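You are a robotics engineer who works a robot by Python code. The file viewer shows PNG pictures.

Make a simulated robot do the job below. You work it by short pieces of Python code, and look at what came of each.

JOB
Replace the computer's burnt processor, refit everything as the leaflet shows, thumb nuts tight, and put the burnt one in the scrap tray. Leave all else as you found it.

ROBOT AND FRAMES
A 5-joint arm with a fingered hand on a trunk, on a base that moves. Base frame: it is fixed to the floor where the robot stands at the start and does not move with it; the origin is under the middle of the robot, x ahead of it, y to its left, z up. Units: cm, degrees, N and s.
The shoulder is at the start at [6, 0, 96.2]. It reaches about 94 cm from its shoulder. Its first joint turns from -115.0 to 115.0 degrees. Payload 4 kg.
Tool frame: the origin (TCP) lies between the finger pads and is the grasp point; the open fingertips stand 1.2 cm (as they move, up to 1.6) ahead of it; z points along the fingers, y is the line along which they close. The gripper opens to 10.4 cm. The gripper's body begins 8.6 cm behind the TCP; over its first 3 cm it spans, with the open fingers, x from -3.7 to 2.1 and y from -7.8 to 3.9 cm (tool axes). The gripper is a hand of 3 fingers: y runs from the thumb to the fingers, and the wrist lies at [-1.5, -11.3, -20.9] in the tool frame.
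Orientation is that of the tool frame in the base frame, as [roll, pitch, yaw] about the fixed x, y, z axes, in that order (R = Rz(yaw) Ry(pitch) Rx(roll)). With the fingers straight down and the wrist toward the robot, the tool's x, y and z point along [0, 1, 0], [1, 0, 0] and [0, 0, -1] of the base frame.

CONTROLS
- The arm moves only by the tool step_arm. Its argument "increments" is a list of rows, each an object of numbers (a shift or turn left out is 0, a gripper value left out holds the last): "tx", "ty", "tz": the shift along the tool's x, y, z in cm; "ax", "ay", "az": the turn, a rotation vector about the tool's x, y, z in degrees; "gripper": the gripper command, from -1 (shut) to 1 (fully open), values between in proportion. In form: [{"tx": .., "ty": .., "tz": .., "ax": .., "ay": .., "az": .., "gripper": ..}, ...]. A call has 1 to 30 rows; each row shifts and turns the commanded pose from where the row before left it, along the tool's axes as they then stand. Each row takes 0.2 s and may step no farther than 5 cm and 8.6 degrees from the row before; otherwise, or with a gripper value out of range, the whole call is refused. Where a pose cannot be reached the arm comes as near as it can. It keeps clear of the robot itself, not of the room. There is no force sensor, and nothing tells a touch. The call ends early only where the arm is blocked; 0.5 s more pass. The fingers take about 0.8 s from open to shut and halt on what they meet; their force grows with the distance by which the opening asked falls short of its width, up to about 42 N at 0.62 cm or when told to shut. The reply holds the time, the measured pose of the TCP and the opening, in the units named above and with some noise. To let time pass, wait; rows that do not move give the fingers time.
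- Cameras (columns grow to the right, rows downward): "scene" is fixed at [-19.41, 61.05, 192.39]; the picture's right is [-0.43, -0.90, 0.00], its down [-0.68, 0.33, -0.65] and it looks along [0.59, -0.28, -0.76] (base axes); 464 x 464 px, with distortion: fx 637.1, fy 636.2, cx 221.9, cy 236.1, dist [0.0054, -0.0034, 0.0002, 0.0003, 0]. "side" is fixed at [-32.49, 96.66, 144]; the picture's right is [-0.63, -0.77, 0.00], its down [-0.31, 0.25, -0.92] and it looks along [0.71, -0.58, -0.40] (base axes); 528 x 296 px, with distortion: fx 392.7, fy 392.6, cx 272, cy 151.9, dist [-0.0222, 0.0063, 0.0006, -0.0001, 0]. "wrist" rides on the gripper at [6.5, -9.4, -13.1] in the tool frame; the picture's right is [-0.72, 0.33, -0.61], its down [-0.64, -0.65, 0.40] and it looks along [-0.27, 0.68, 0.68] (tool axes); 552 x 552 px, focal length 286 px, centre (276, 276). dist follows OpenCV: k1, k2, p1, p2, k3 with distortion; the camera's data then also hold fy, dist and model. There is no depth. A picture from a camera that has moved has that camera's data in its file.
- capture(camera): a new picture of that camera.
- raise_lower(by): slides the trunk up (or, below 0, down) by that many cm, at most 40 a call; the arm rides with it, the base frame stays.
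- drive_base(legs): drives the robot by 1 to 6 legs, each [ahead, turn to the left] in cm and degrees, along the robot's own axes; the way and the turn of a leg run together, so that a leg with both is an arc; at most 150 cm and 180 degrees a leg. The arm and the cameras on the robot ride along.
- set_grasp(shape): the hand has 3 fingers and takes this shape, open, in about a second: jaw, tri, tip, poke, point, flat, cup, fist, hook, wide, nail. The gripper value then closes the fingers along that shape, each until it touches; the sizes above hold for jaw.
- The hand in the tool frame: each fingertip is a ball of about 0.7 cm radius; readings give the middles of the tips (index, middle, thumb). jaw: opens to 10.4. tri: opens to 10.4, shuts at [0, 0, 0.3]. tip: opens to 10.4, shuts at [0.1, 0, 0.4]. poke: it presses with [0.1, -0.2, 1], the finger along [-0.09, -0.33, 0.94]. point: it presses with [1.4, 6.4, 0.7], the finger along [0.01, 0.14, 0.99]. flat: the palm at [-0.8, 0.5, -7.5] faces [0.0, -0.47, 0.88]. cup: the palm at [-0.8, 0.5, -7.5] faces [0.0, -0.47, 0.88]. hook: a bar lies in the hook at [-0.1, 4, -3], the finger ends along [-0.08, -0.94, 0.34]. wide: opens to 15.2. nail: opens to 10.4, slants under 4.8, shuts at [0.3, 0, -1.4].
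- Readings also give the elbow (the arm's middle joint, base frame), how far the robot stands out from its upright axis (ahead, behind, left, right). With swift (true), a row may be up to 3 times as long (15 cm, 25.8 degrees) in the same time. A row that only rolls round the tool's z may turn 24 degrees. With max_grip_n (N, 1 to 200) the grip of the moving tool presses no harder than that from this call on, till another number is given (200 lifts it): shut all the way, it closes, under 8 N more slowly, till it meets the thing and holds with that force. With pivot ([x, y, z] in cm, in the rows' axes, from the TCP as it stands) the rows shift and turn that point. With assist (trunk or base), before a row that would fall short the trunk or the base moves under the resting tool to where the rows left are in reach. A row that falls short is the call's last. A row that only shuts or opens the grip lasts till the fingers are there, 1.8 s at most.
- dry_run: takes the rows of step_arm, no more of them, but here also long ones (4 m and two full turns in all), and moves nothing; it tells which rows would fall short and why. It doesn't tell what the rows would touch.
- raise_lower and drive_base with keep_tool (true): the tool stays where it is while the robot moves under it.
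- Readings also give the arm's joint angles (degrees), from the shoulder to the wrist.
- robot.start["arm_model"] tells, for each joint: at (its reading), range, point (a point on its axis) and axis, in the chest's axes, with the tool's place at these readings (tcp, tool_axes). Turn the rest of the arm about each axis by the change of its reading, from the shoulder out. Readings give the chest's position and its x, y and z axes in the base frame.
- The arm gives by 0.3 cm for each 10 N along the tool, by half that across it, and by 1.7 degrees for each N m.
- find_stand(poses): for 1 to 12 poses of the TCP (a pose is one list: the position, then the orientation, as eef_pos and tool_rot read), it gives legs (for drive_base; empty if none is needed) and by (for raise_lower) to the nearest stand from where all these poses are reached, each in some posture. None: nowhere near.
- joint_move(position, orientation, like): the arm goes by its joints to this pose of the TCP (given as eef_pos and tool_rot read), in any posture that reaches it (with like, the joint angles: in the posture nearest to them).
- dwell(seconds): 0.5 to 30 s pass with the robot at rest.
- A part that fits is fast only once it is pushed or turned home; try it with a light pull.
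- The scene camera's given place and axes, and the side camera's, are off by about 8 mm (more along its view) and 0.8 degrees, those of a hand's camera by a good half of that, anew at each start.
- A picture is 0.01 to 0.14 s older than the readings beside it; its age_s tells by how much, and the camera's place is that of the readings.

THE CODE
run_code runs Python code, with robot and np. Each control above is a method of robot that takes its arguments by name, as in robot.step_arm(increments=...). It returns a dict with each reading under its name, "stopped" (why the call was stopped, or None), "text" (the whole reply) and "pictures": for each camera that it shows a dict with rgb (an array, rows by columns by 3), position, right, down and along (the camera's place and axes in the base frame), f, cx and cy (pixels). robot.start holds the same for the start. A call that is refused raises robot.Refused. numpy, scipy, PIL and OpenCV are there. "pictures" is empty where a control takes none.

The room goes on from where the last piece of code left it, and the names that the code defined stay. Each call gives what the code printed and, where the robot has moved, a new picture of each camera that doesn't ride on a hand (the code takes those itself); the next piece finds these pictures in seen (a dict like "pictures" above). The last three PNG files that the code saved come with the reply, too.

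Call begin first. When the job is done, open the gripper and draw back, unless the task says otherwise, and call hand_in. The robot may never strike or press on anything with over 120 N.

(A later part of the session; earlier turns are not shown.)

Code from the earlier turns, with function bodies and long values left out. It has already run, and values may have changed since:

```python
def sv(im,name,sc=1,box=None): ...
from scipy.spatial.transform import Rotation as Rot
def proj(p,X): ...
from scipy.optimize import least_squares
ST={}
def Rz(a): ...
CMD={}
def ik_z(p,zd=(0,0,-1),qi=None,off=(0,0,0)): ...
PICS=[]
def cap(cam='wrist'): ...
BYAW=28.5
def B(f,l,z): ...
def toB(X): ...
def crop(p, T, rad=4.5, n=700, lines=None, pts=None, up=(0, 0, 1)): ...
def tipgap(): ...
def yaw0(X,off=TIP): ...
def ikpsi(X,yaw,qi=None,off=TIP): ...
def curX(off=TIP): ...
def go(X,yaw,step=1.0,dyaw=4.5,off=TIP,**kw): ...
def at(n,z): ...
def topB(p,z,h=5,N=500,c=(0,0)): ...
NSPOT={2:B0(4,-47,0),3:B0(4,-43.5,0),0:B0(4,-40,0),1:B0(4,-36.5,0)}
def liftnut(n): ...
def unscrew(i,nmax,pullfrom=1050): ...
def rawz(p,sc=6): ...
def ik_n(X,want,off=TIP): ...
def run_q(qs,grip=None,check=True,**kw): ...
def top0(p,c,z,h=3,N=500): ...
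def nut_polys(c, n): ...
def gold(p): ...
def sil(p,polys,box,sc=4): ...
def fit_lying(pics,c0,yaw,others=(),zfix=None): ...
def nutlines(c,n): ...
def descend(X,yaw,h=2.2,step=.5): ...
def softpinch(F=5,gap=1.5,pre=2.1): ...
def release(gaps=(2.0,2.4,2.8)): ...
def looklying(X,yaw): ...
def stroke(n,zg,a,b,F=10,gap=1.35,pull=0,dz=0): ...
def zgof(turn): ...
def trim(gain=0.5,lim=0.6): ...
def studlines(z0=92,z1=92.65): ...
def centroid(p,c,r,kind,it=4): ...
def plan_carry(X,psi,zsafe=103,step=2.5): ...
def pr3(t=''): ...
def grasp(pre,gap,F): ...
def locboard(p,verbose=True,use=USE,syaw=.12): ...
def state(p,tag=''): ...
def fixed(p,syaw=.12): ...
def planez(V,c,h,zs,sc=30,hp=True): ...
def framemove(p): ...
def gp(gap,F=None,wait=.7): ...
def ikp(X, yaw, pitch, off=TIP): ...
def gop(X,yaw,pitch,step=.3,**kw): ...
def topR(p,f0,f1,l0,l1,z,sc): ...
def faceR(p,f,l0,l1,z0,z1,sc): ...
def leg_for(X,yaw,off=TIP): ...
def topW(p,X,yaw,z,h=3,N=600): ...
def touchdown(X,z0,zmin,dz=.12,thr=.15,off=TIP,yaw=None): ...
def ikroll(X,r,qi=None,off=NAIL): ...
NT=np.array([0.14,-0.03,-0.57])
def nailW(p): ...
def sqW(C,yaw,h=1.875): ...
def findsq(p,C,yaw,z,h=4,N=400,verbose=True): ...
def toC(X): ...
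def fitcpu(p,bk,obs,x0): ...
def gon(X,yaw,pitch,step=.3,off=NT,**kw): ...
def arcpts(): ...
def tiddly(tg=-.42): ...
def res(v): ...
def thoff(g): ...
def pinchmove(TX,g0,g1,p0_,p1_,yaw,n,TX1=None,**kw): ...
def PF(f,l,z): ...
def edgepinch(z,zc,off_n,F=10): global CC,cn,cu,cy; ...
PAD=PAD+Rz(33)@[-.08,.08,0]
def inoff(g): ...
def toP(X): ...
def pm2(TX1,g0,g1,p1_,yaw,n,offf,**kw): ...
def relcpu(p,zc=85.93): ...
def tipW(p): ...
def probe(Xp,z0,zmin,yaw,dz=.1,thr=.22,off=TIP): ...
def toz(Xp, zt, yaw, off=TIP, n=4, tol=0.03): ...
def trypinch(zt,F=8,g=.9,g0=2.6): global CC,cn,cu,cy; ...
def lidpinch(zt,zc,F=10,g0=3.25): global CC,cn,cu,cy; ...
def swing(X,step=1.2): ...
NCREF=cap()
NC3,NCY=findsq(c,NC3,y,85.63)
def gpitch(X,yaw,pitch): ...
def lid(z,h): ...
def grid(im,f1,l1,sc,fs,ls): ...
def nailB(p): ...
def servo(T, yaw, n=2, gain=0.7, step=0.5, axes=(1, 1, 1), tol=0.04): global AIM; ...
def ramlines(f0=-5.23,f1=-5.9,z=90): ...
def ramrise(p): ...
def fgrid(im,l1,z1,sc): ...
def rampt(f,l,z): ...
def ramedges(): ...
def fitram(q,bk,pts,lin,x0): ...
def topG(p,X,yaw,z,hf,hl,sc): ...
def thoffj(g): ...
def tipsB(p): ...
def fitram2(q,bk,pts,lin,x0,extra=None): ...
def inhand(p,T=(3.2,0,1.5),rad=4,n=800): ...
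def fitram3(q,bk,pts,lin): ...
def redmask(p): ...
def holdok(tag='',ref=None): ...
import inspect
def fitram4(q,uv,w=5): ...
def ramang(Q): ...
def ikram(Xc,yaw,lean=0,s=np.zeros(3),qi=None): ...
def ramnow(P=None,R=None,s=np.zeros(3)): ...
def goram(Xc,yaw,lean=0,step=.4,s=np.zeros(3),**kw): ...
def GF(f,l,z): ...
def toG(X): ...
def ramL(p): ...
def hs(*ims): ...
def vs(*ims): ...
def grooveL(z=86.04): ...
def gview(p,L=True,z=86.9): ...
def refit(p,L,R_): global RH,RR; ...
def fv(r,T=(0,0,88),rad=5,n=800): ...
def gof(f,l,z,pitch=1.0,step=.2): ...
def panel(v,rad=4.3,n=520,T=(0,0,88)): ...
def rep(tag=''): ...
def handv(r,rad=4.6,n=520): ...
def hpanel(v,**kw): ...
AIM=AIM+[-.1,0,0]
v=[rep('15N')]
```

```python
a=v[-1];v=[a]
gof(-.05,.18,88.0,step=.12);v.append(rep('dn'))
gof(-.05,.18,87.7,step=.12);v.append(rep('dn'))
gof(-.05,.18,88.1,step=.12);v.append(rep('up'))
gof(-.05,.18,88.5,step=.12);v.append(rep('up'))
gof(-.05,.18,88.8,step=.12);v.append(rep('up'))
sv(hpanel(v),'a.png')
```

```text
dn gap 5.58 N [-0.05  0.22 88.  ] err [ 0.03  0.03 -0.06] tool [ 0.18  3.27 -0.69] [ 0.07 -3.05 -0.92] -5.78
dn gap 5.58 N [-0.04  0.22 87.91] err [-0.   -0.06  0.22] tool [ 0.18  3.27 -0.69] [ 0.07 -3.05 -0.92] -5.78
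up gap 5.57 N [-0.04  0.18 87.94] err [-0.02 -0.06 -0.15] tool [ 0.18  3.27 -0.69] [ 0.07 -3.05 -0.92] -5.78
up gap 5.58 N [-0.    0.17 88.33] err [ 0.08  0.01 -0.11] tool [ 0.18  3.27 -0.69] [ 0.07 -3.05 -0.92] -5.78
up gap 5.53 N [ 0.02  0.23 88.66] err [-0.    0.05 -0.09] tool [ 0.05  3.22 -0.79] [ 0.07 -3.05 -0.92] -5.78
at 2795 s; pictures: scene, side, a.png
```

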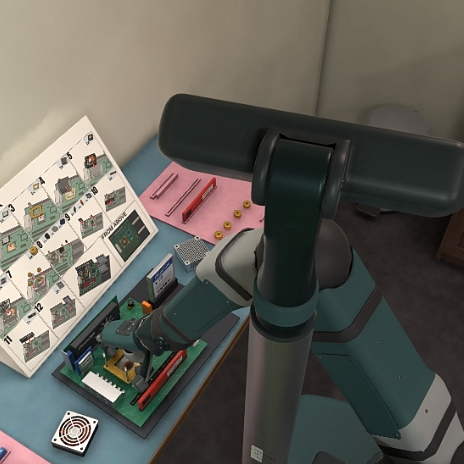

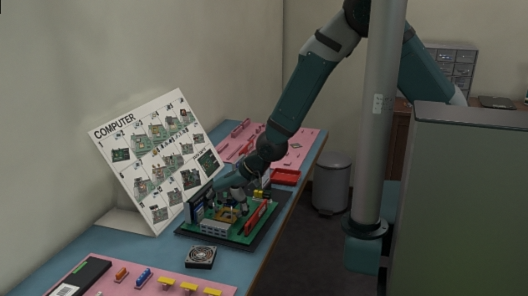

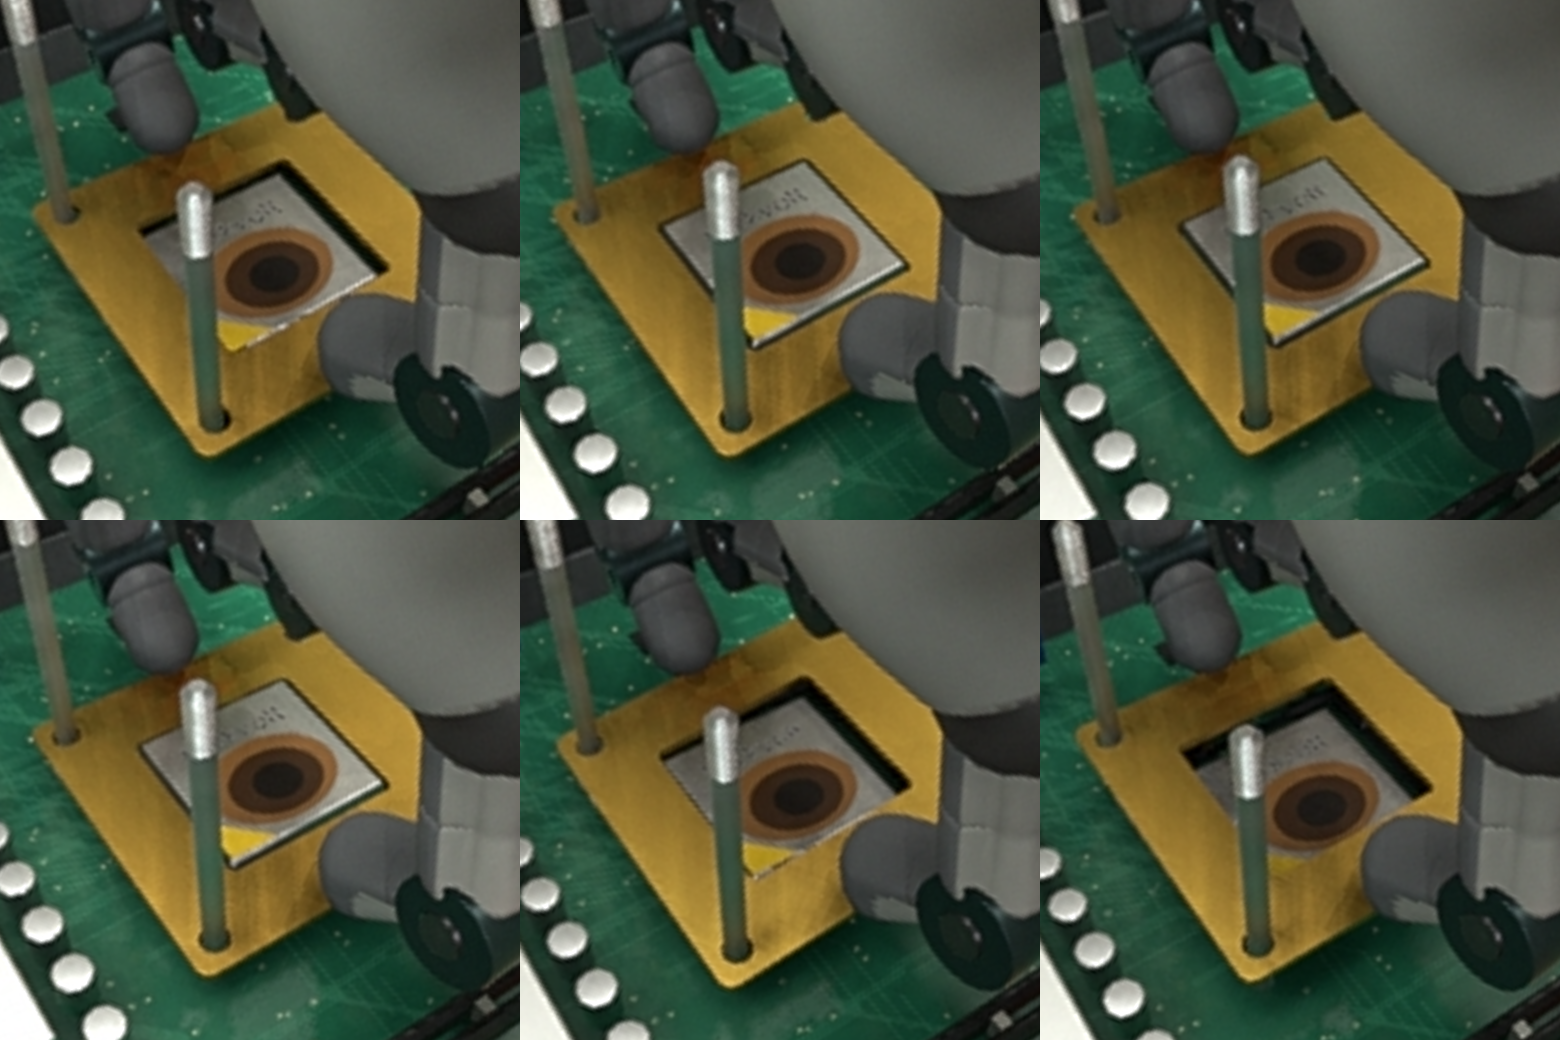

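```python
FREF=v[-2];v=[];tf,tl=-.08,.17;N0=np.array([-.04,.19])
for z in(89.3,89.9,90.5,91.1,91.7,92.3):
    gof(tf,tl,z,step=.15);p=rep(z);v.append(p)
    tf+=.5*np.clip(N0[0]-rep.N[0],-.12,.12);tl+=.5*np.clip(N0[1]-rep.N[1],-.12,.12)
    if ST['finger_gap']<5.3 or p['tool'][0][2]-CMD['p'][2]<-.35:break
sv(hpanel(v),'a.png');print(tf,tl)
```

```text
89.3 gap 5.56 N [-0.04  0.23 89.1 ] err [-0.   -0.01 -0.14] tool [ 0.13  3.33 -0.81] [ 0.04 -3.01 -0.85] -5.78
89.9 gap 5.56 N [-0.05  0.25 89.7 ] err [-0.02  0.13 -0.14] tool [ 0.05  3.22 -0.73] [ 0.04 -3.01 -0.85] -5.78
90.5 gap 5.56 N [-0.05  0.25 90.33] err [-0.02  0.16 -0.14] tool [ 0.05  3.22 -0.73] [ 0.04 -3.01 -0.85] -5.78
91.1 gap 5.56 N [-0.07  0.2  90.91] err [-0.02 -0.   -0.23] tool [ 0.06  3.31 -0.79] [ 0.04 -3.01 -0.85] -5.78
91.7 gap 5.56 N [-0.08  0.21 91.55] err [-0.02  0.09 -0.2 ] tool [ 0.06  3.31 -0.79] [ 0.04 -3.01 -0.85] -5.78
92.3 gap 5.56 N [-0.07  0.18 92.11] err [-0.03  0.07 -0.25] tool [ 0.06  3.31 -0.79] [ 0.04 -3.01 -0.85] -5.78
-0.015612010553671323 0.07916920709082068
at 2803 s; pictures: scene, side, a.png
```

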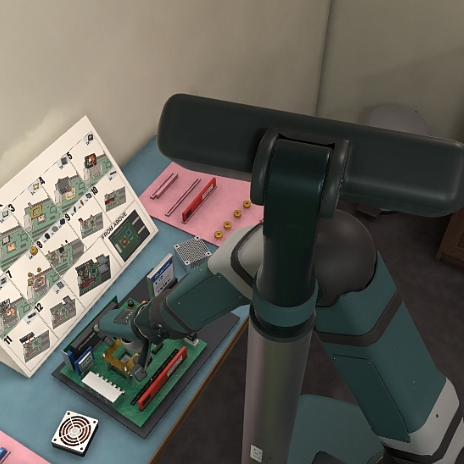

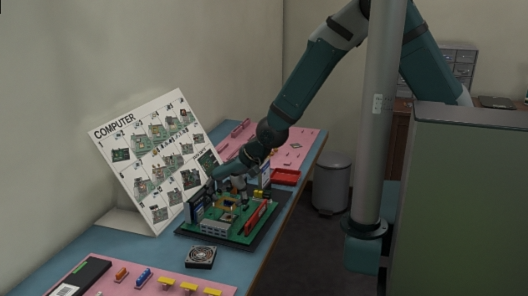

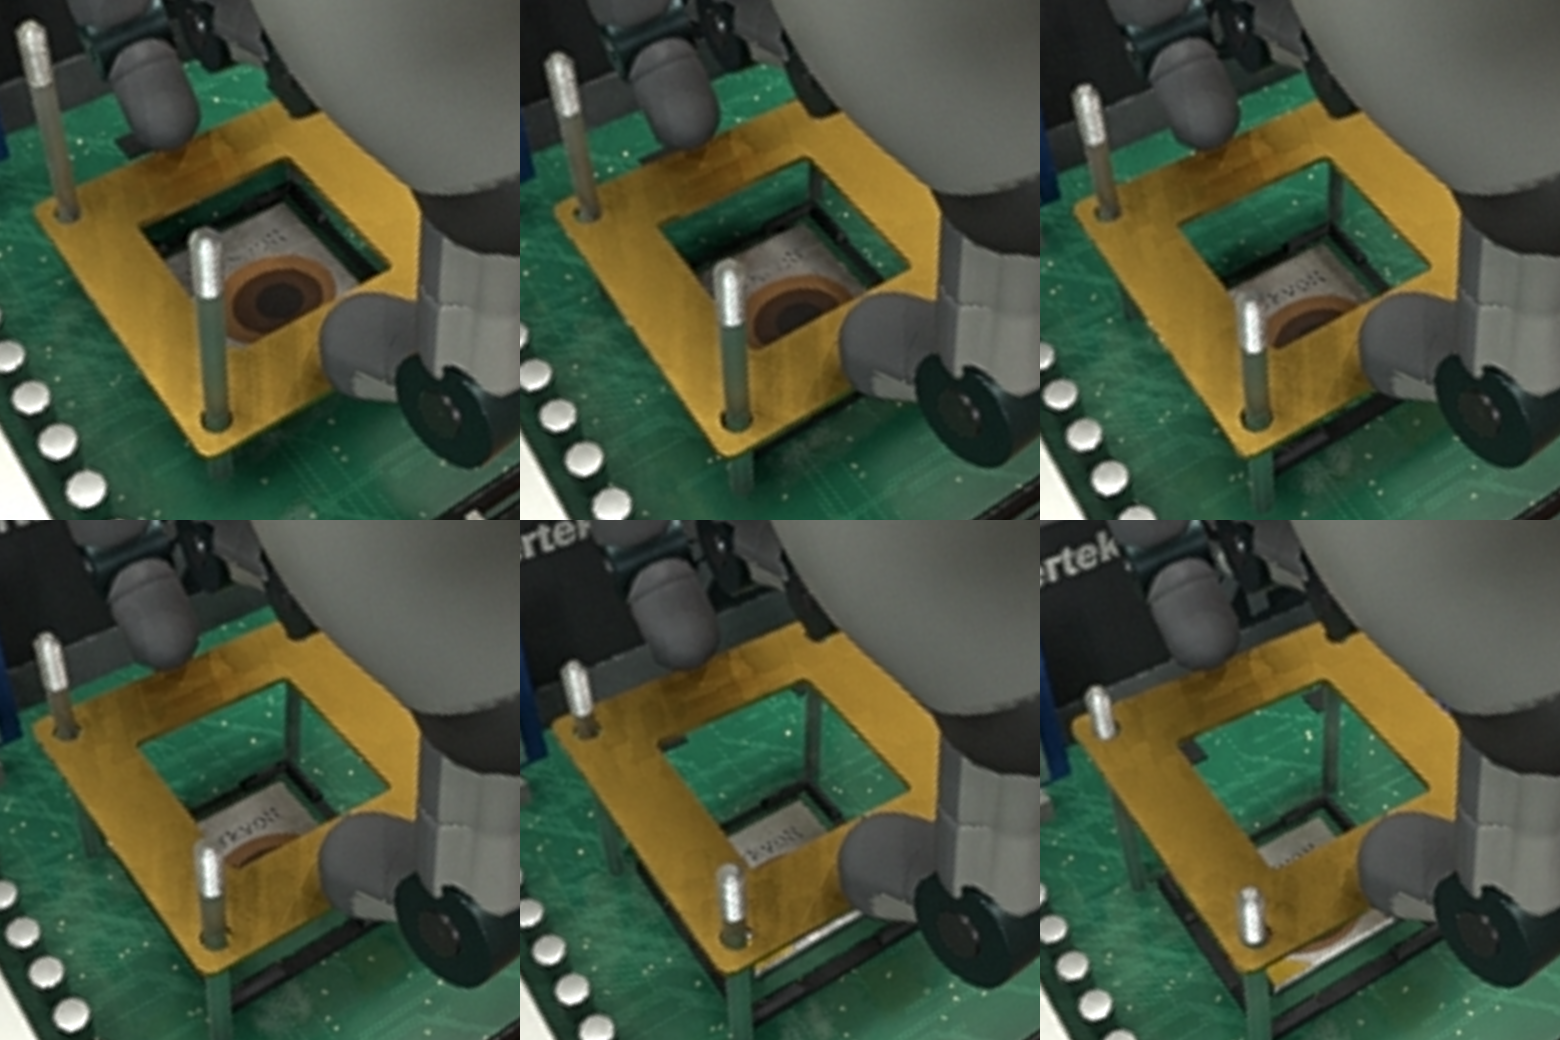

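```python
FUP=[]
for z in(92.8,93.3,93.8,94.4):
    gof(tf,tl,z,step=.15);p=rep(z);FUP.append(p)
    if z<93.5: tf+=.4*np.clip(N0[0]-rep.N[0],-.12,.12);tl+=.4*np.clip(N0[1]-rep.N[1],-.12,.12)
    if ST['finger_gap']<5.3 or p['tool'][0][2]-CMD['p'][2]<-.4:break
RC=PF(0,-7.5,86.3);print(PAD,RC,toB(RC),yaw0(at(RC,87),NT),NC3,ik_z(at(RC,87),off=NT),ik_z(at(RC,99),off=NT))
q=NCREF if isinstance(NCREF,dict) and 'rgb' in NCREF else None
sv(hpanel(FUP),'a.png')
# best old picture of the rails
best=[]
for i,r in enumerate(PICS):
    try:
        u=proj(r,RC);d=np.linalg.norm(RC-r['position'])
        if 60<u[0]<230 and 150<u[1]<490 and (RC-r['position'])@r['along']>0 and d<26: best.append((i,round(d,1),u.round(),toP(r['position']).round(1)))
    except Exception as e: pass
print(len(best));print(*best[::max(1,len(best)//12)],sep='\n')
```

```text
92.8 gap 5.56 N [-0.08  0.18 92.63] err [-0.09  0.06 -0.25] tool [ 0.06  3.31 -0.79] [ 0.04 -3.01 -0.85] -5.78
93.3 gap 5.56 N [-0.07  0.19 93.23] err [-0.13  0.07 -0.11] tool [ 0.06  3.31 -0.79] [ 0.04 -3.01 -0.85] -5.78
93.8 gap 5.49 N [ 0.    0.12 93.72] err [ 0.03 -0.02 -0.18] tool [ 0.04  3.21 -0.77] [ 0.15 -3.08 -0.96] -5.78
94.4 gap 5.46 N [-0.09  0.09 94.29] err [-0.11  0.02 -0.17] tool [ 0.04  3.21 -0.77] [ 0.15 -3.08 -0.96] -5.78
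[57.5  15.26 86.3 ] [61.59  8.97 86.3 ] [ -2.47 -46.62  86.3 ] -14.775899795884863 [67.43  2.14 85.63] (array([-41.27,  50.7 ,  86.28,   6.03,   0.03]), np.float64(3.713662868551994e-14)) (array([-41.27,  38.76,  85.56,  18.7 ,   0.03]), np.float64(5.969597900212264e-14))
90
(150, np.float64(17.4), array([161., 448.]), array([ 0.3,  4.7, 13.3]))
(213, np.float64(19.7), array([202., 464.]), array([ 0. ,  7.9, 13.1]))
(561, np.float64(12.4), array([ 78., 362.]), array([-2.1, -6. , 13. ]))
(568, np.float64(12.3), array([ 81., 361.]), array([-2. , -5.9, 12.8]))
(577, np.float64(12.8), array([104., 350.]), array([-2.5, -5.2, 13.2]))
(584, np.float64(12.9), array([109., 344.]), array([-2.6, -5. , 13.1]))
(591, np.float64(13.5), array([117., 340.]), array([-2.9, -4.7, 13.7]))
(598, np.float64(12.9), array([117., 341.]), array([-2.8, -4.8, 13.1]))
(605, np.float64(13.1), array([126., 346.]), array([-3.1, -4.3, 13.1]))
(612, np.float64(13.3), array([125., 346.]), array([-2.8, -4.7, 13.5]))
(619, np.float64(13.2), array([134., 340.]), array([-2.5, -3.9, 13.3]))
(626, np.float64(13.3), array([125., 339.]), array([-2.4, -4.2, 13.4]))
(726, np.float64(21.8), array([209., 350.]), array([-11.7,   0.2,  17.5]))
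at 2808 s; pictures: scene, side, a.png
```

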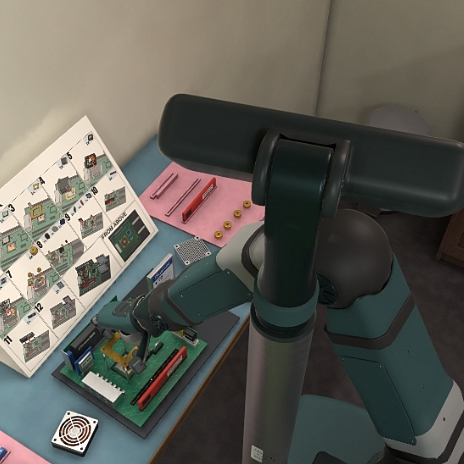

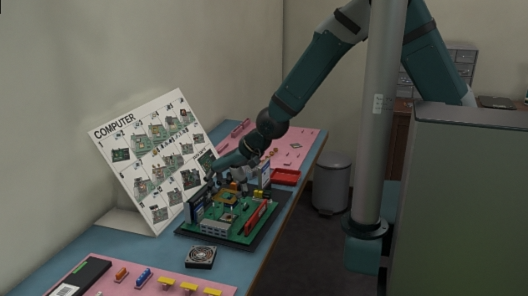

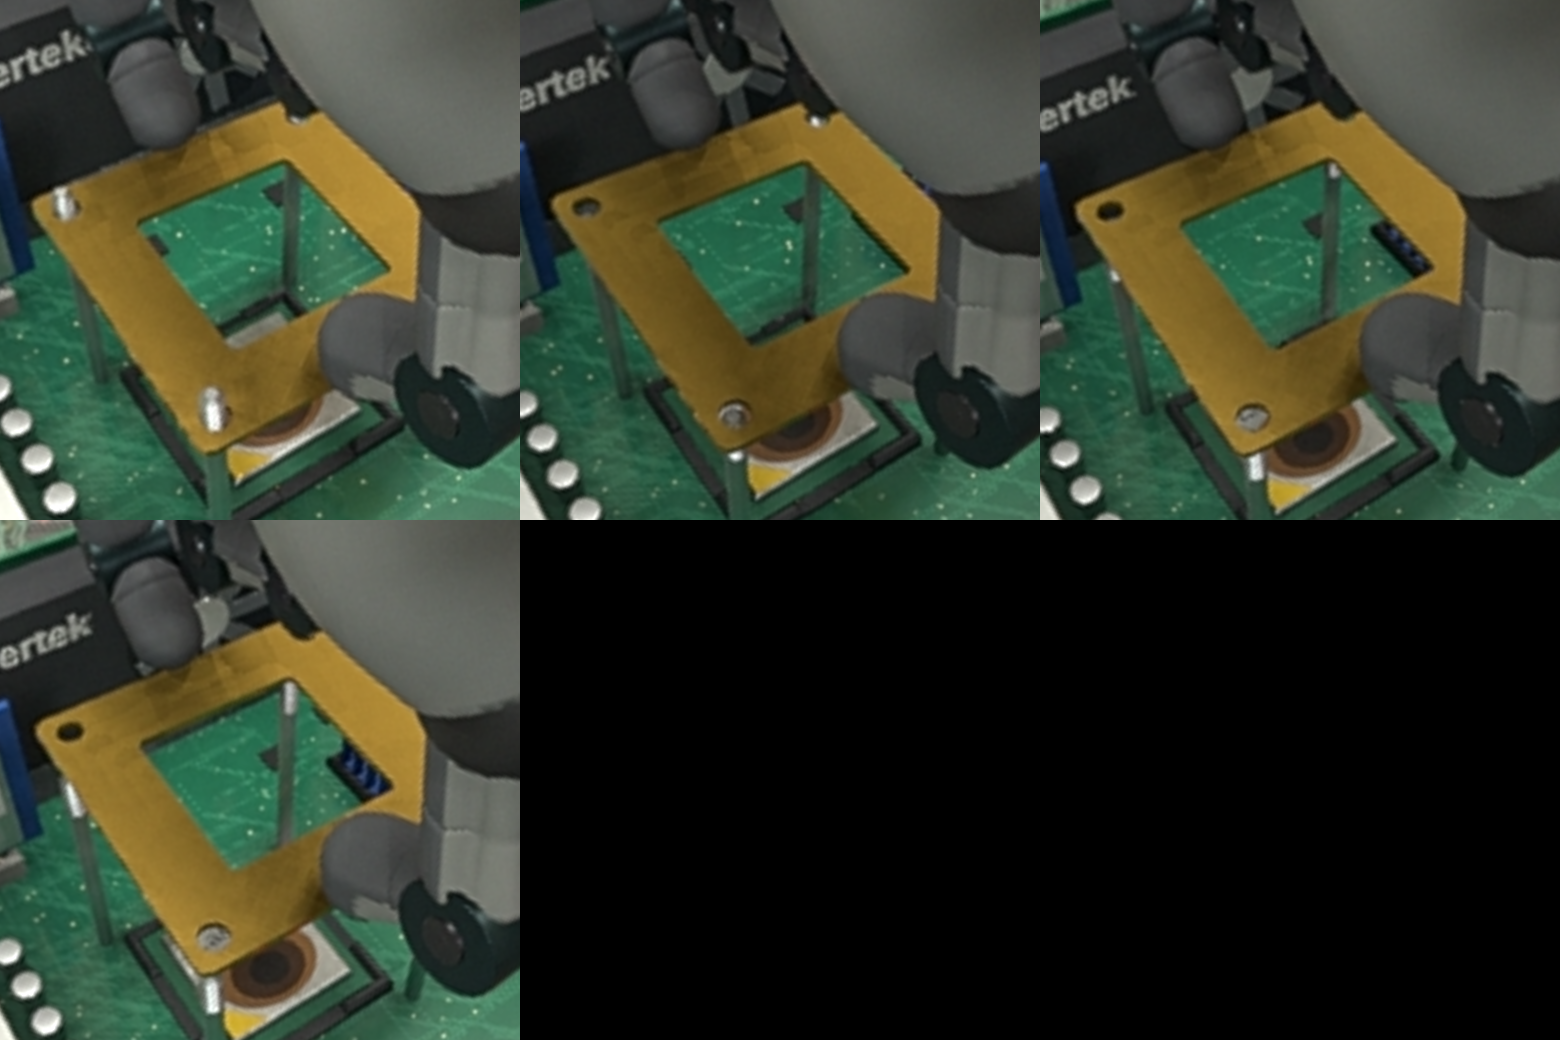

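```python
sv(vs(hs(*[topG(PICS[i],RC,33,86.3,4,4,62) for i in(213,568,626)]),hs(*[crop(PICS[i],RC,4,496) for i in(213,568,726)])),'a.png')
print([toP(PICS[i]['position']) for i in(213,568,626,726)])
```

```text
[array([ 0.01,  7.88, 13.11]), array([-2.05, -5.88, 12.82]), array([-2.43, -4.17, 13.42]), array([-11.71,   0.15,  17.49])]
at 2808 s; pictures: a.png
```

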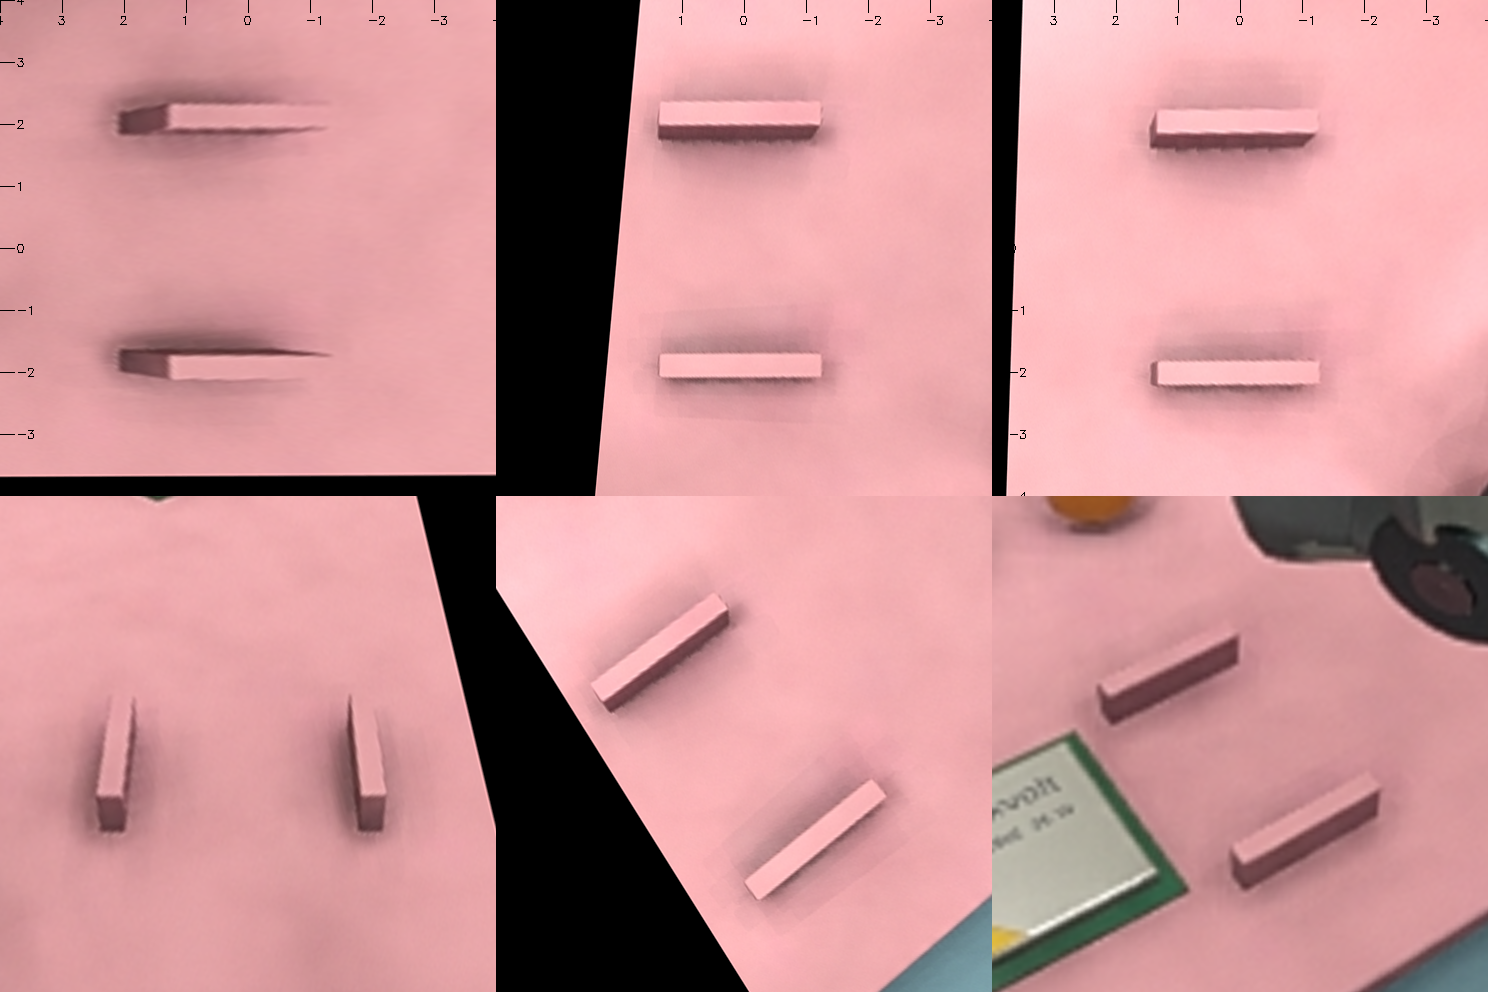

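```python
def swingp(X,step=.8,off=NT):
    X0=curX(off);n=max(1,int(np.ceil(np.linalg.norm(X-X0)/step)));qs=[];qi=CMD['q']
    for k in range(1,n+1):
        Y=X0+(X-X0)*k/n;qi=ikpsi(Y,yaw0(Y,off),qi,off);qs.append(qi)
    run_q(qs)
def chk(lo,tag=''):
    print(tag,ST['finger_gap'],tipgap(),toB(curX(NT)))
    if ST['finger_gap']<lo: raise RuntimeError('slipped')
RC=PF(.06,-7.48,86.3)
gon(B(-.3,.1,96),BYAW,0,step=.3);chk(5.25)
swingp(B(-1.2,0,98.7),.5);chk(5.25);v=[cap()]
swingp(B(-2,-22,98.7),.8);chk(5.25)
swingp(B(-2,-36,96),.8);chk(5.25);v.append(cap())
swingp(at(RC,90),.7);chk(5.25);p,dp=trim(.6,1.0);print(dp);v.append(p)
sv(hpanel(v),'a.png')
```

```text
5.49 4.85 [-0.3  0.1 96. ]
 5.49 4.85 [-1.2  0.  98.7]
 5.49 4.85 [ -2.  -22.   98.7]
 5.49 4.85 [ -2. -36.  96.]
 5.46 4.89 [ -2.42 -46.59  90.  ]
[-0.05 -0.04 -0.25]
at 2825 s; pictures: scene, side, a.png
```

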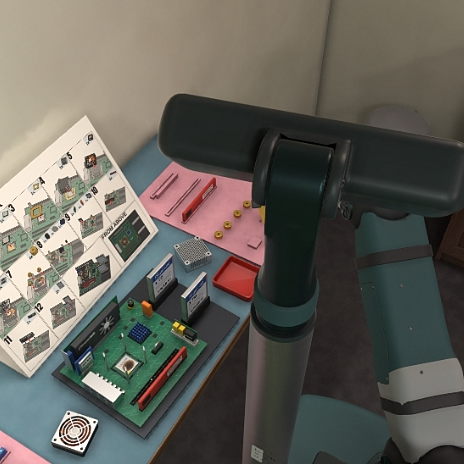

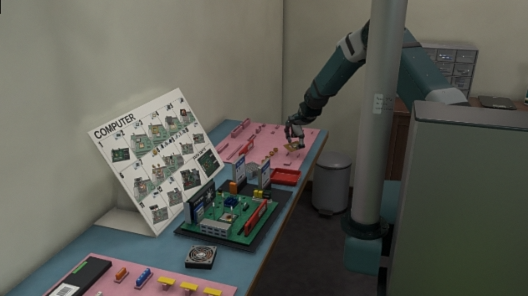

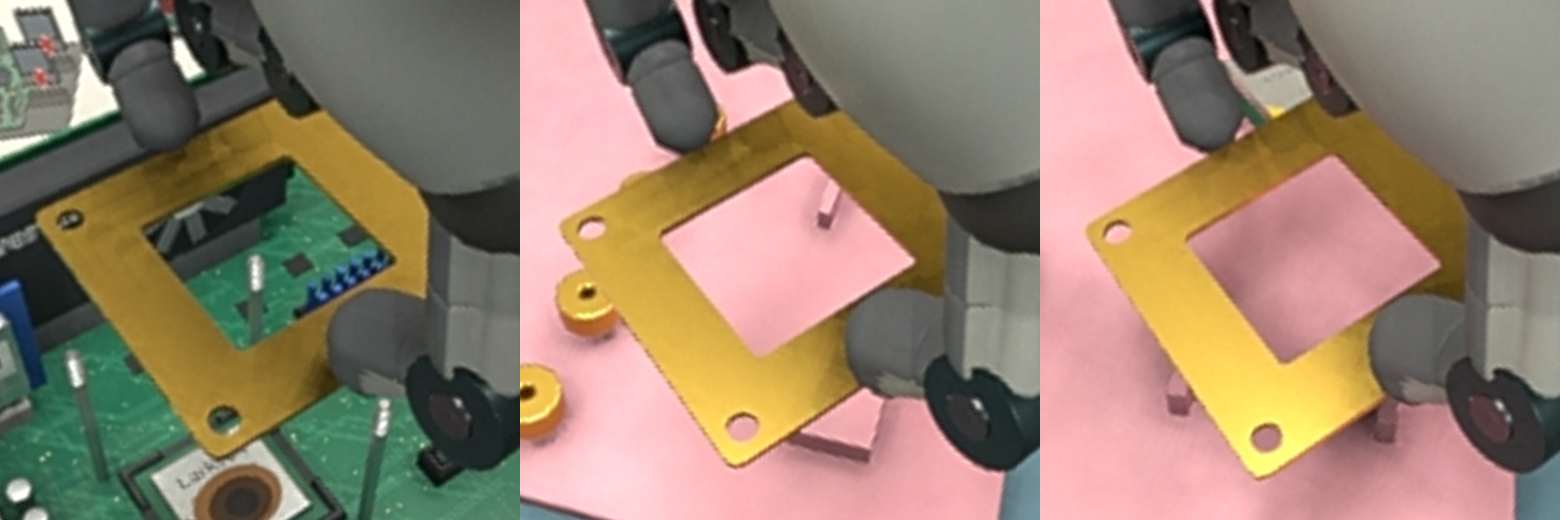

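```python
y=yaw0(at(RC,87.2),NT);Xp=RC+Rz(y)@[-.04,.19,0]
go(at(Xp,88),y,step=.5,off=NT);v=[cap()];print(v[0]['tool'][0]-CMD['p'])
for z in(87.5,87.3,87.15,87.0,86.9):
    go(at(Xp,z),y,step=.25,off=NT);p=cap();v.append(p);e=p['tool'][0]-CMD['p'];print(z,nailW(p)[2].round(2),e,ST['finger_gap'])
    if e[2]>.1:break
sv(hpanel(v),'a.png')
```

```text
[ 0.02 -0.   -0.07]
87.5 87.52 [-0.1  -0.04  0.02] 5.46
87.3 87.2 [-0.12 -0.04 -0.1 ] 5.46
87.15 87.14 [-0.01  0.06 -0.01] 5.46
87.0 87.06 [-0.09 -0.03  0.06] 5.46
86.9 87.05 [-0.08 -0.04  0.15] 5.42
at 2829 s; pictures: scene, side, a.png
```

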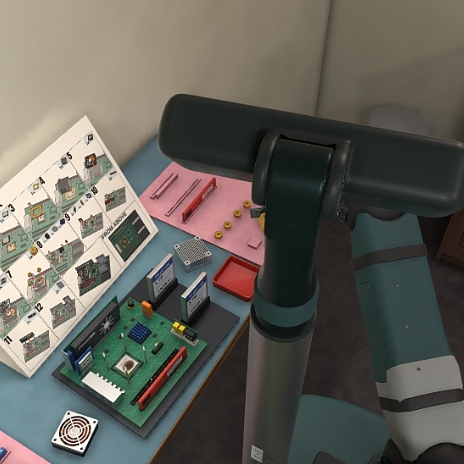

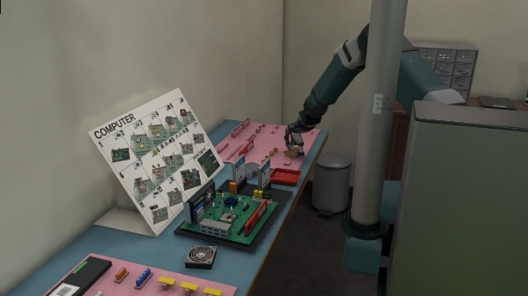

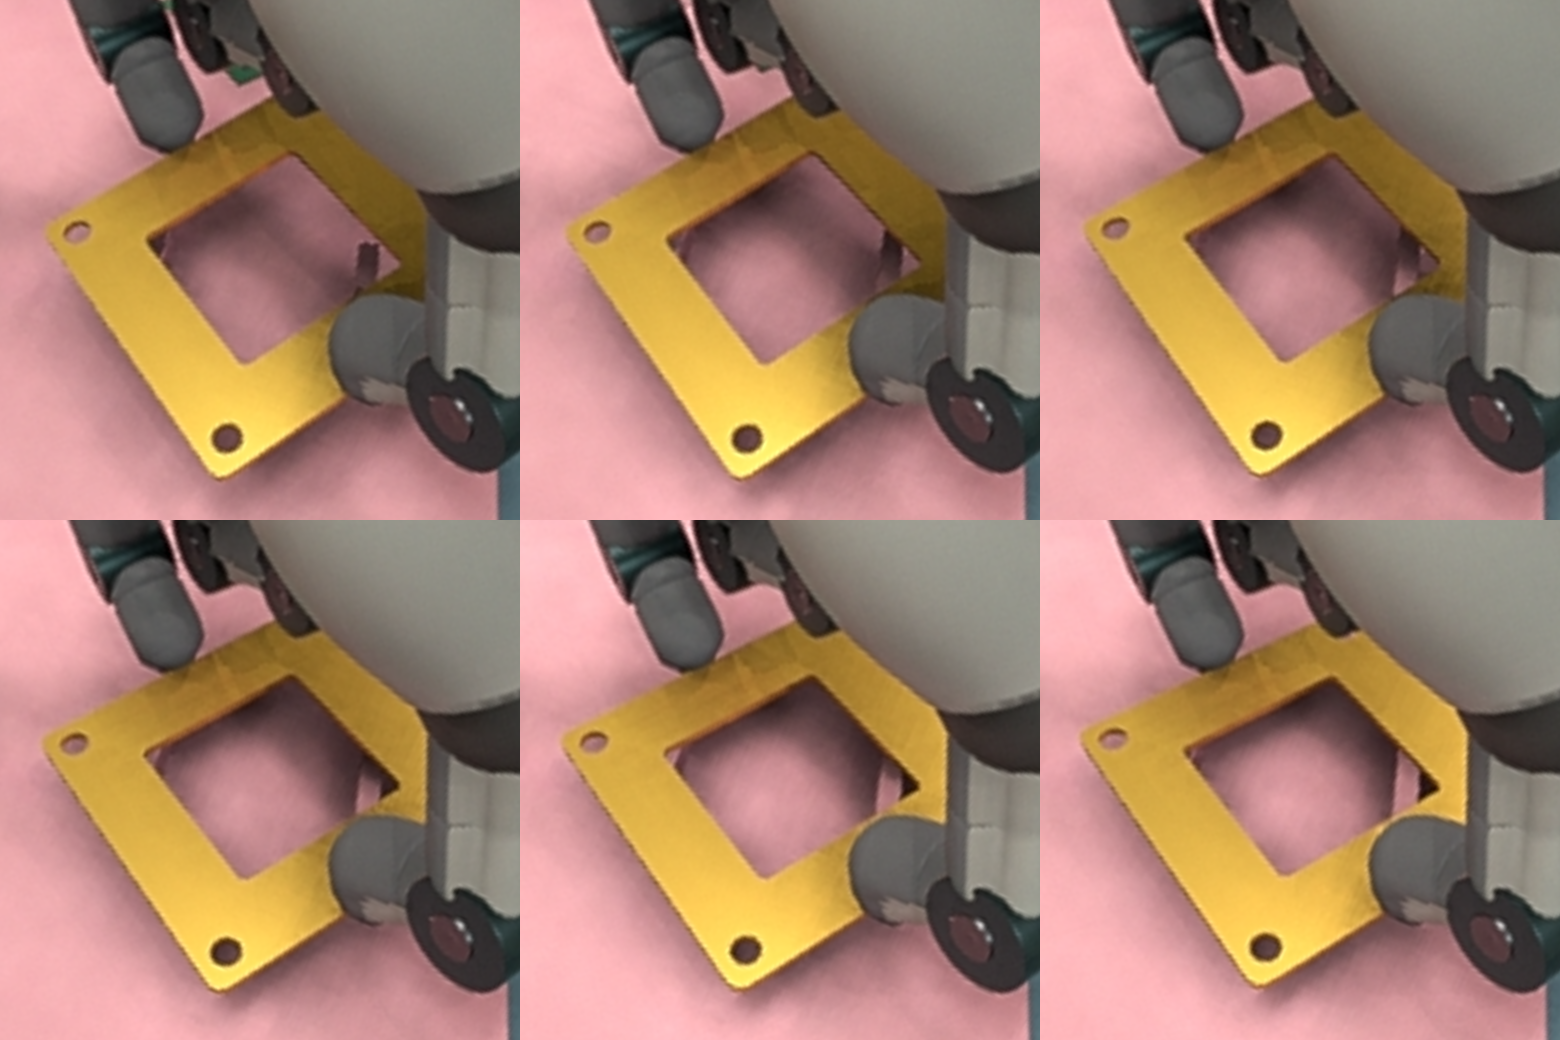

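```python
go(at(Xp,87.05),y,off=NT);a=cap();FRPUT=dict(X=Xp.copy(),y=y,z=87.05,pic=a,q=CMD['q'].copy())
gp(6.1,8,.6);b=cap();FRPUT['open']=b;pr3()
go(at(Xp,88.5),y,step=.3,off=NT);c=cap();FRPUT['up']=c
go(at(Xp,91),y,step=.8,off=NT);d=cap();FRPUT['hi']=d
sv(vs(hpanel([a,b,c]),hs(*[topG(r,RC,y,86.55,4,4,65) for r in(a,c,d)])),'a.png')
```

```text
6.14 6.16 [[0.06, 3.69, -0.42], [-0.9, -0.36, -4.83], [0.0, -3.87, -0.52]] 2831.3
at 2834 s; pictures: scene, side, a.png
```

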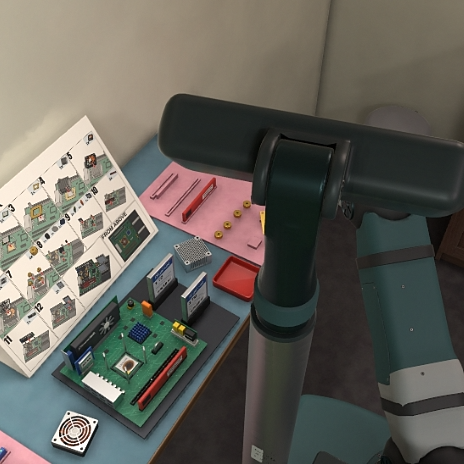

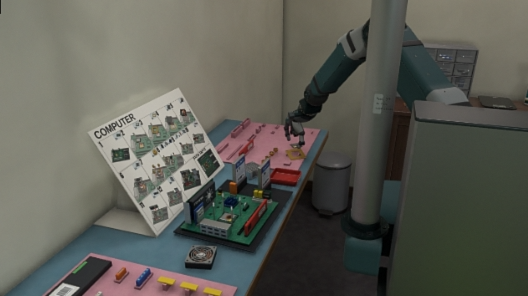

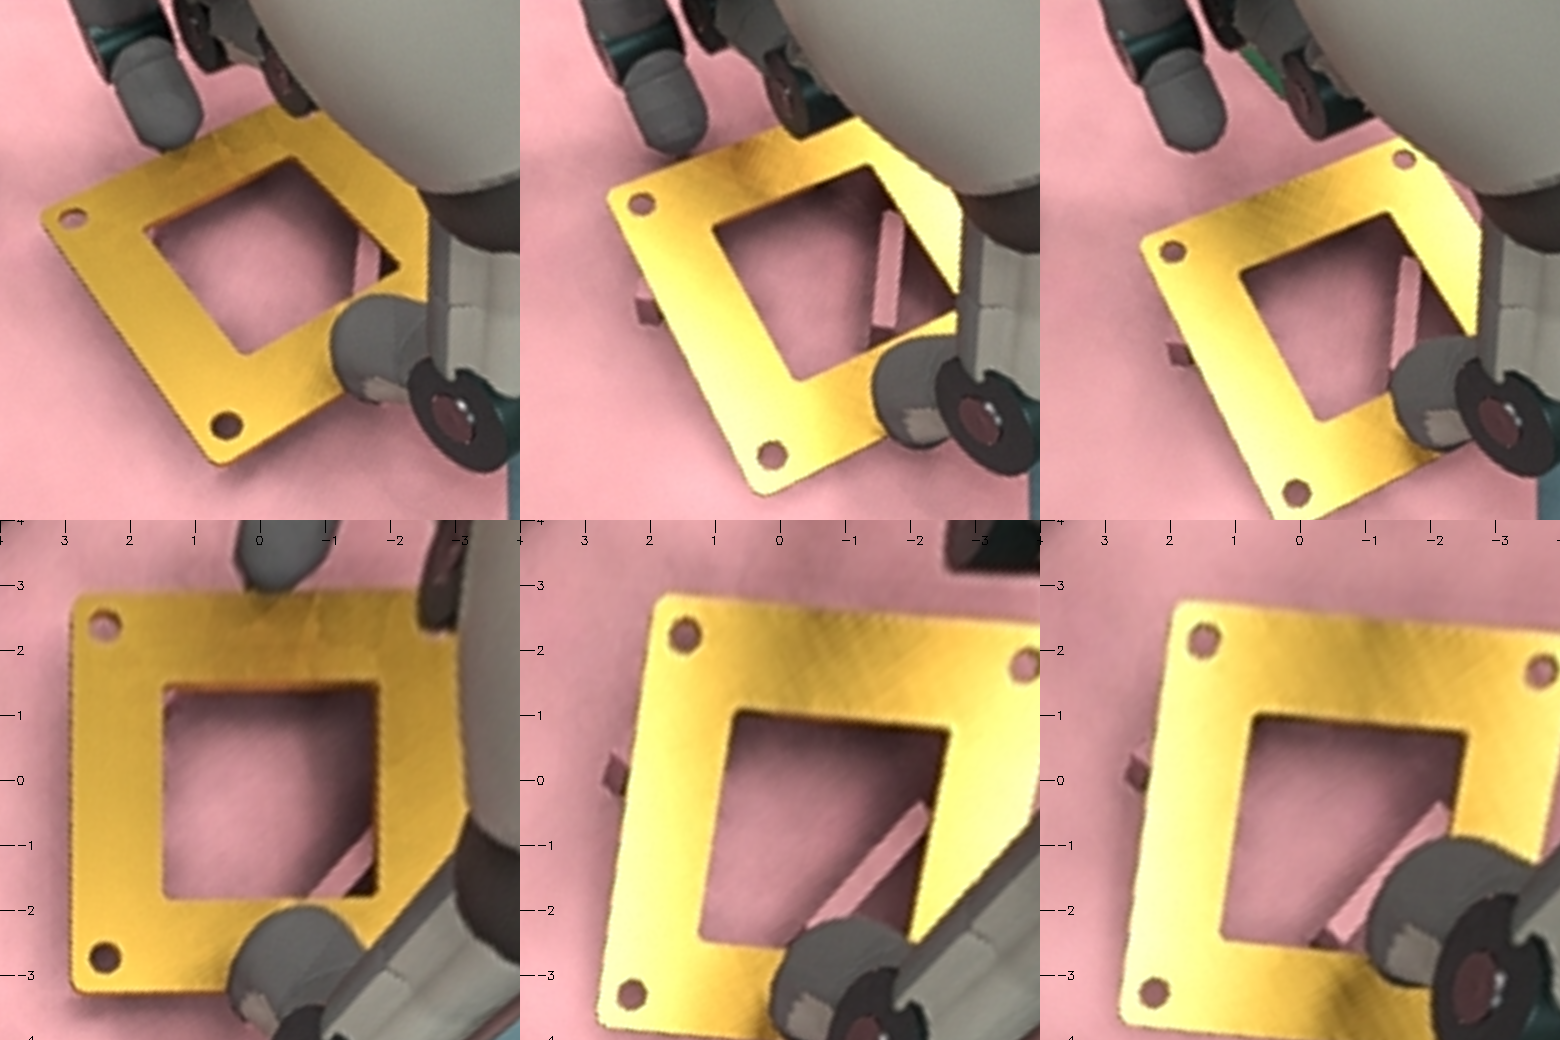

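```python
X=at(RC+Rz(y)@[1.5,-5,0],93);swingp(X,1);e=cap()
X=at(RC+Rz(y)@[6,-4,0],92.5);swingp(X,1);f_=cap()
FRV=[d,e,f_]
ims=[];BK=[]
for r in FRV:
    ims.append(crop(r,RC+[0,0,0]+Rz(y)@[-.8,-.7,0],5,530));BK.append(crop.back)
sv(hs(*ims),'a.png');print([r['position']-RC for r in FRV])
```

```text
[array([-7.45,  8.31, 17.11]), array([-6.66,  3.38, 19.08]), array([-2.21,  3.16, 18.61])]
at 2837 s; pictures: scene, side, a.png
```

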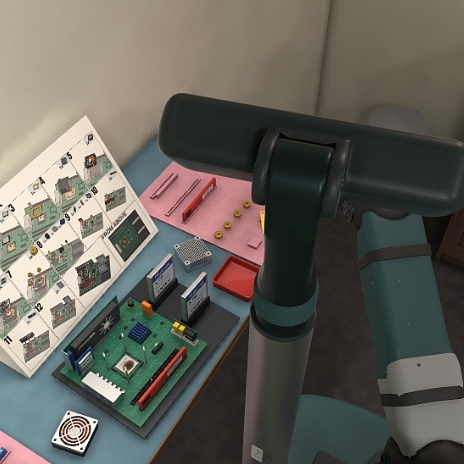

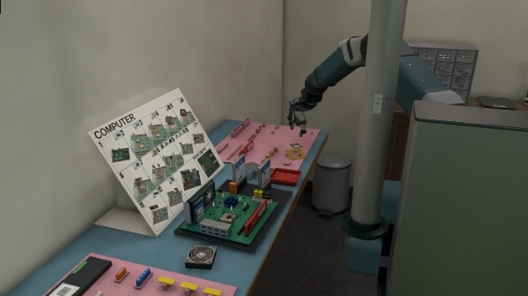

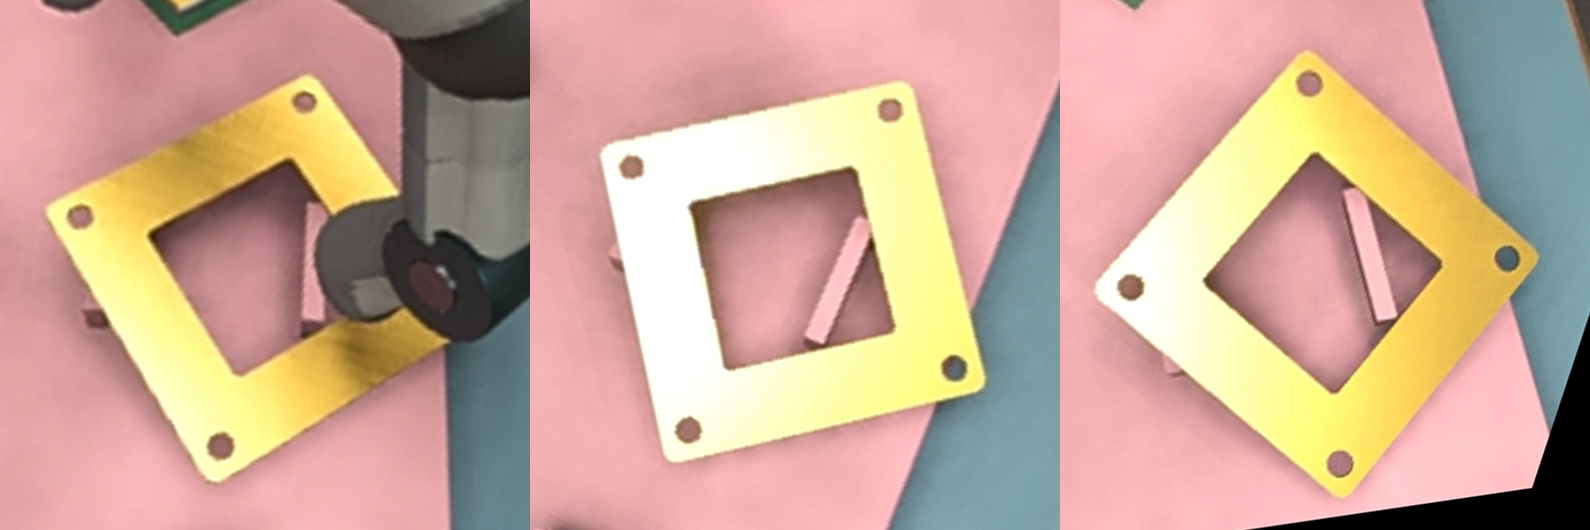

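```python
FH=dict(BL=[2.5,2.5,0],BR=[2.5,-2.5,0],FL=[-2.5,2.5,0],FR=[-2.5,-2.5,0])
def fitframe(obs,X0,y0):
    # obs: list of (name,(pic,u,v)); frame origin = middle of its top face
    def pose(v): return v[:3],Rz(v[5])@Rot.from_euler('yx',[-v[3],v[4]],degrees=True).as_matrix()
    def res(v):
        t,Q=pose(v);return np.concatenate([proj(o[0],t+Q@np.array(FH[k]))-o[1:] for k,o in obs])
    o=least_squares(res,np.r_[X0,0,0,y0]);print('frame',o.x[:3],'back-up/left-up/yaw',o.x[3:],'rms',np.sqrt(np.mean(o.fun**2)).round(2));return pose(o.x)
obs=[(k,BK[0](*u)) for k,u in dict(BL=(80,216),BR=(305,102),FL=(220,445)).items()]
obs+=[(k,BK[1](u[0]-530,u[1])) for k,u in dict(BL=(631,167),BR=(889,110),FL=(688,430),FR=(953,368)).items()]
obs+=[(k,BK[2](u[0]-1060,u[1])) for k,u in dict(BL=(1130,287),BR=(1309,83),FL=(1340,463),FR=(1506,258)).items()]
FT,FQ=fitframe(obs,RC,y)
for s in([3.05,0,0],[-3.05,0,0],[0,3.05,0],[0,-3.05,0],[3,3,0],[-3,-3,0],[3,-3,0],[-3,3,0]): print(s,FT+FQ@s,toP(FT+FQ@s)-[.06,-7.48,0])
print(toP(NC3),[toP(n) for n in NSPOT])
```

```text
frame [60.6  8.7 86.6] back-up/left-up/yaw [ 13.06  -0.09 -20.54] rms 0.47
[3.05, 0, 0] [63.38  7.66 87.29] [ 0.73 -2.09  1.79]
[-3.05, 0, 0] [57.81  9.74 85.91] [-2.81  2.68  0.41]
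[0, 3.05, 0] [61.67 11.56 86.6 ] [1.41 2.11 1.1 ]
[0, -3.05, 0] [59.53  5.85 86.61] [-3.49 -1.52  1.11]
[3, 3, 0] [64.39 10.49 87.28] [ 3.11 -0.27  1.78]
[-3, -3, 0] [56.81  6.92 85.93] [-5.19  0.86  0.43]
[3, -3, 0] [62.28  4.87 87.28] [-1.71 -3.84  1.78]
[-3, 3, 0] [58.91 12.54 85.92] [-0.36  4.43  0.42]
Traceback (most recent call last):
  File "code241", line 13, in <module>
    print(toP(NC3),[toP(n) for n in NSPOT])
                    ~~~^^^
  File "code158", line 4, in toP
    def toP(X): return np.r_[(Rz(-33)@(np.array(X)-PAD))[:2],X[2]-85.5]
                                                             ~^^^
TypeError: 'int' object is not subscriptable
at 2837 s; pictures: none, as the robot has not moved
```

```python
swingp(at(curX(NT),99),1.5);gp(3.25,10,.5)
swingp(B(-2,-20,99.5),2);swingp(B(-.3,0,99.5),2);p,dp=trim(.7,1.2);print(dp)
AIM=np.array([-.15,.02,.1])
a=servo([-.2,.15,94.5],BYAW,n=2,step=1.2);b=servo([-.2,.15,90.5],BYAW,n=2,step=1)
sv(vs(hs(*[topB(fixed(r),87.3,3.5,700) for r in(a,b)]),hs(*[crop(fixed(r),B(0,0,87.3),3.5,700) for r in(a,b)])),'a.png')
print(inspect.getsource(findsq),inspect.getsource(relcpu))
```

```text
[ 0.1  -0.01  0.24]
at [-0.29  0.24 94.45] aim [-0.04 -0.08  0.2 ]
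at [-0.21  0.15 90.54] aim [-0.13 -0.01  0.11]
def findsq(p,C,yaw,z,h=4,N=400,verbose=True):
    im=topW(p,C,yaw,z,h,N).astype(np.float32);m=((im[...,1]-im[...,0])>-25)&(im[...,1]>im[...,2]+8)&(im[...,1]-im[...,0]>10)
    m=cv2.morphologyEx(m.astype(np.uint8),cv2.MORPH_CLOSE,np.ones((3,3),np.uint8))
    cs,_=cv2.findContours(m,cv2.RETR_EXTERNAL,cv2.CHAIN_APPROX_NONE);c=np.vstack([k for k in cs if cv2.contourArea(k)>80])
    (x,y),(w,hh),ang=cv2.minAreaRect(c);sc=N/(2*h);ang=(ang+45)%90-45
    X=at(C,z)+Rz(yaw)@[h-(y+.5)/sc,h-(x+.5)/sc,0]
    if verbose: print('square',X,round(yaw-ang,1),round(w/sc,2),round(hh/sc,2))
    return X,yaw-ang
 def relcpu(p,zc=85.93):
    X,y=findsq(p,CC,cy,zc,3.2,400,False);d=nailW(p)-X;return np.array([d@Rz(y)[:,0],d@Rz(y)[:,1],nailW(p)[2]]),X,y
at 2851 s; pictures: scene, side, a.png
```

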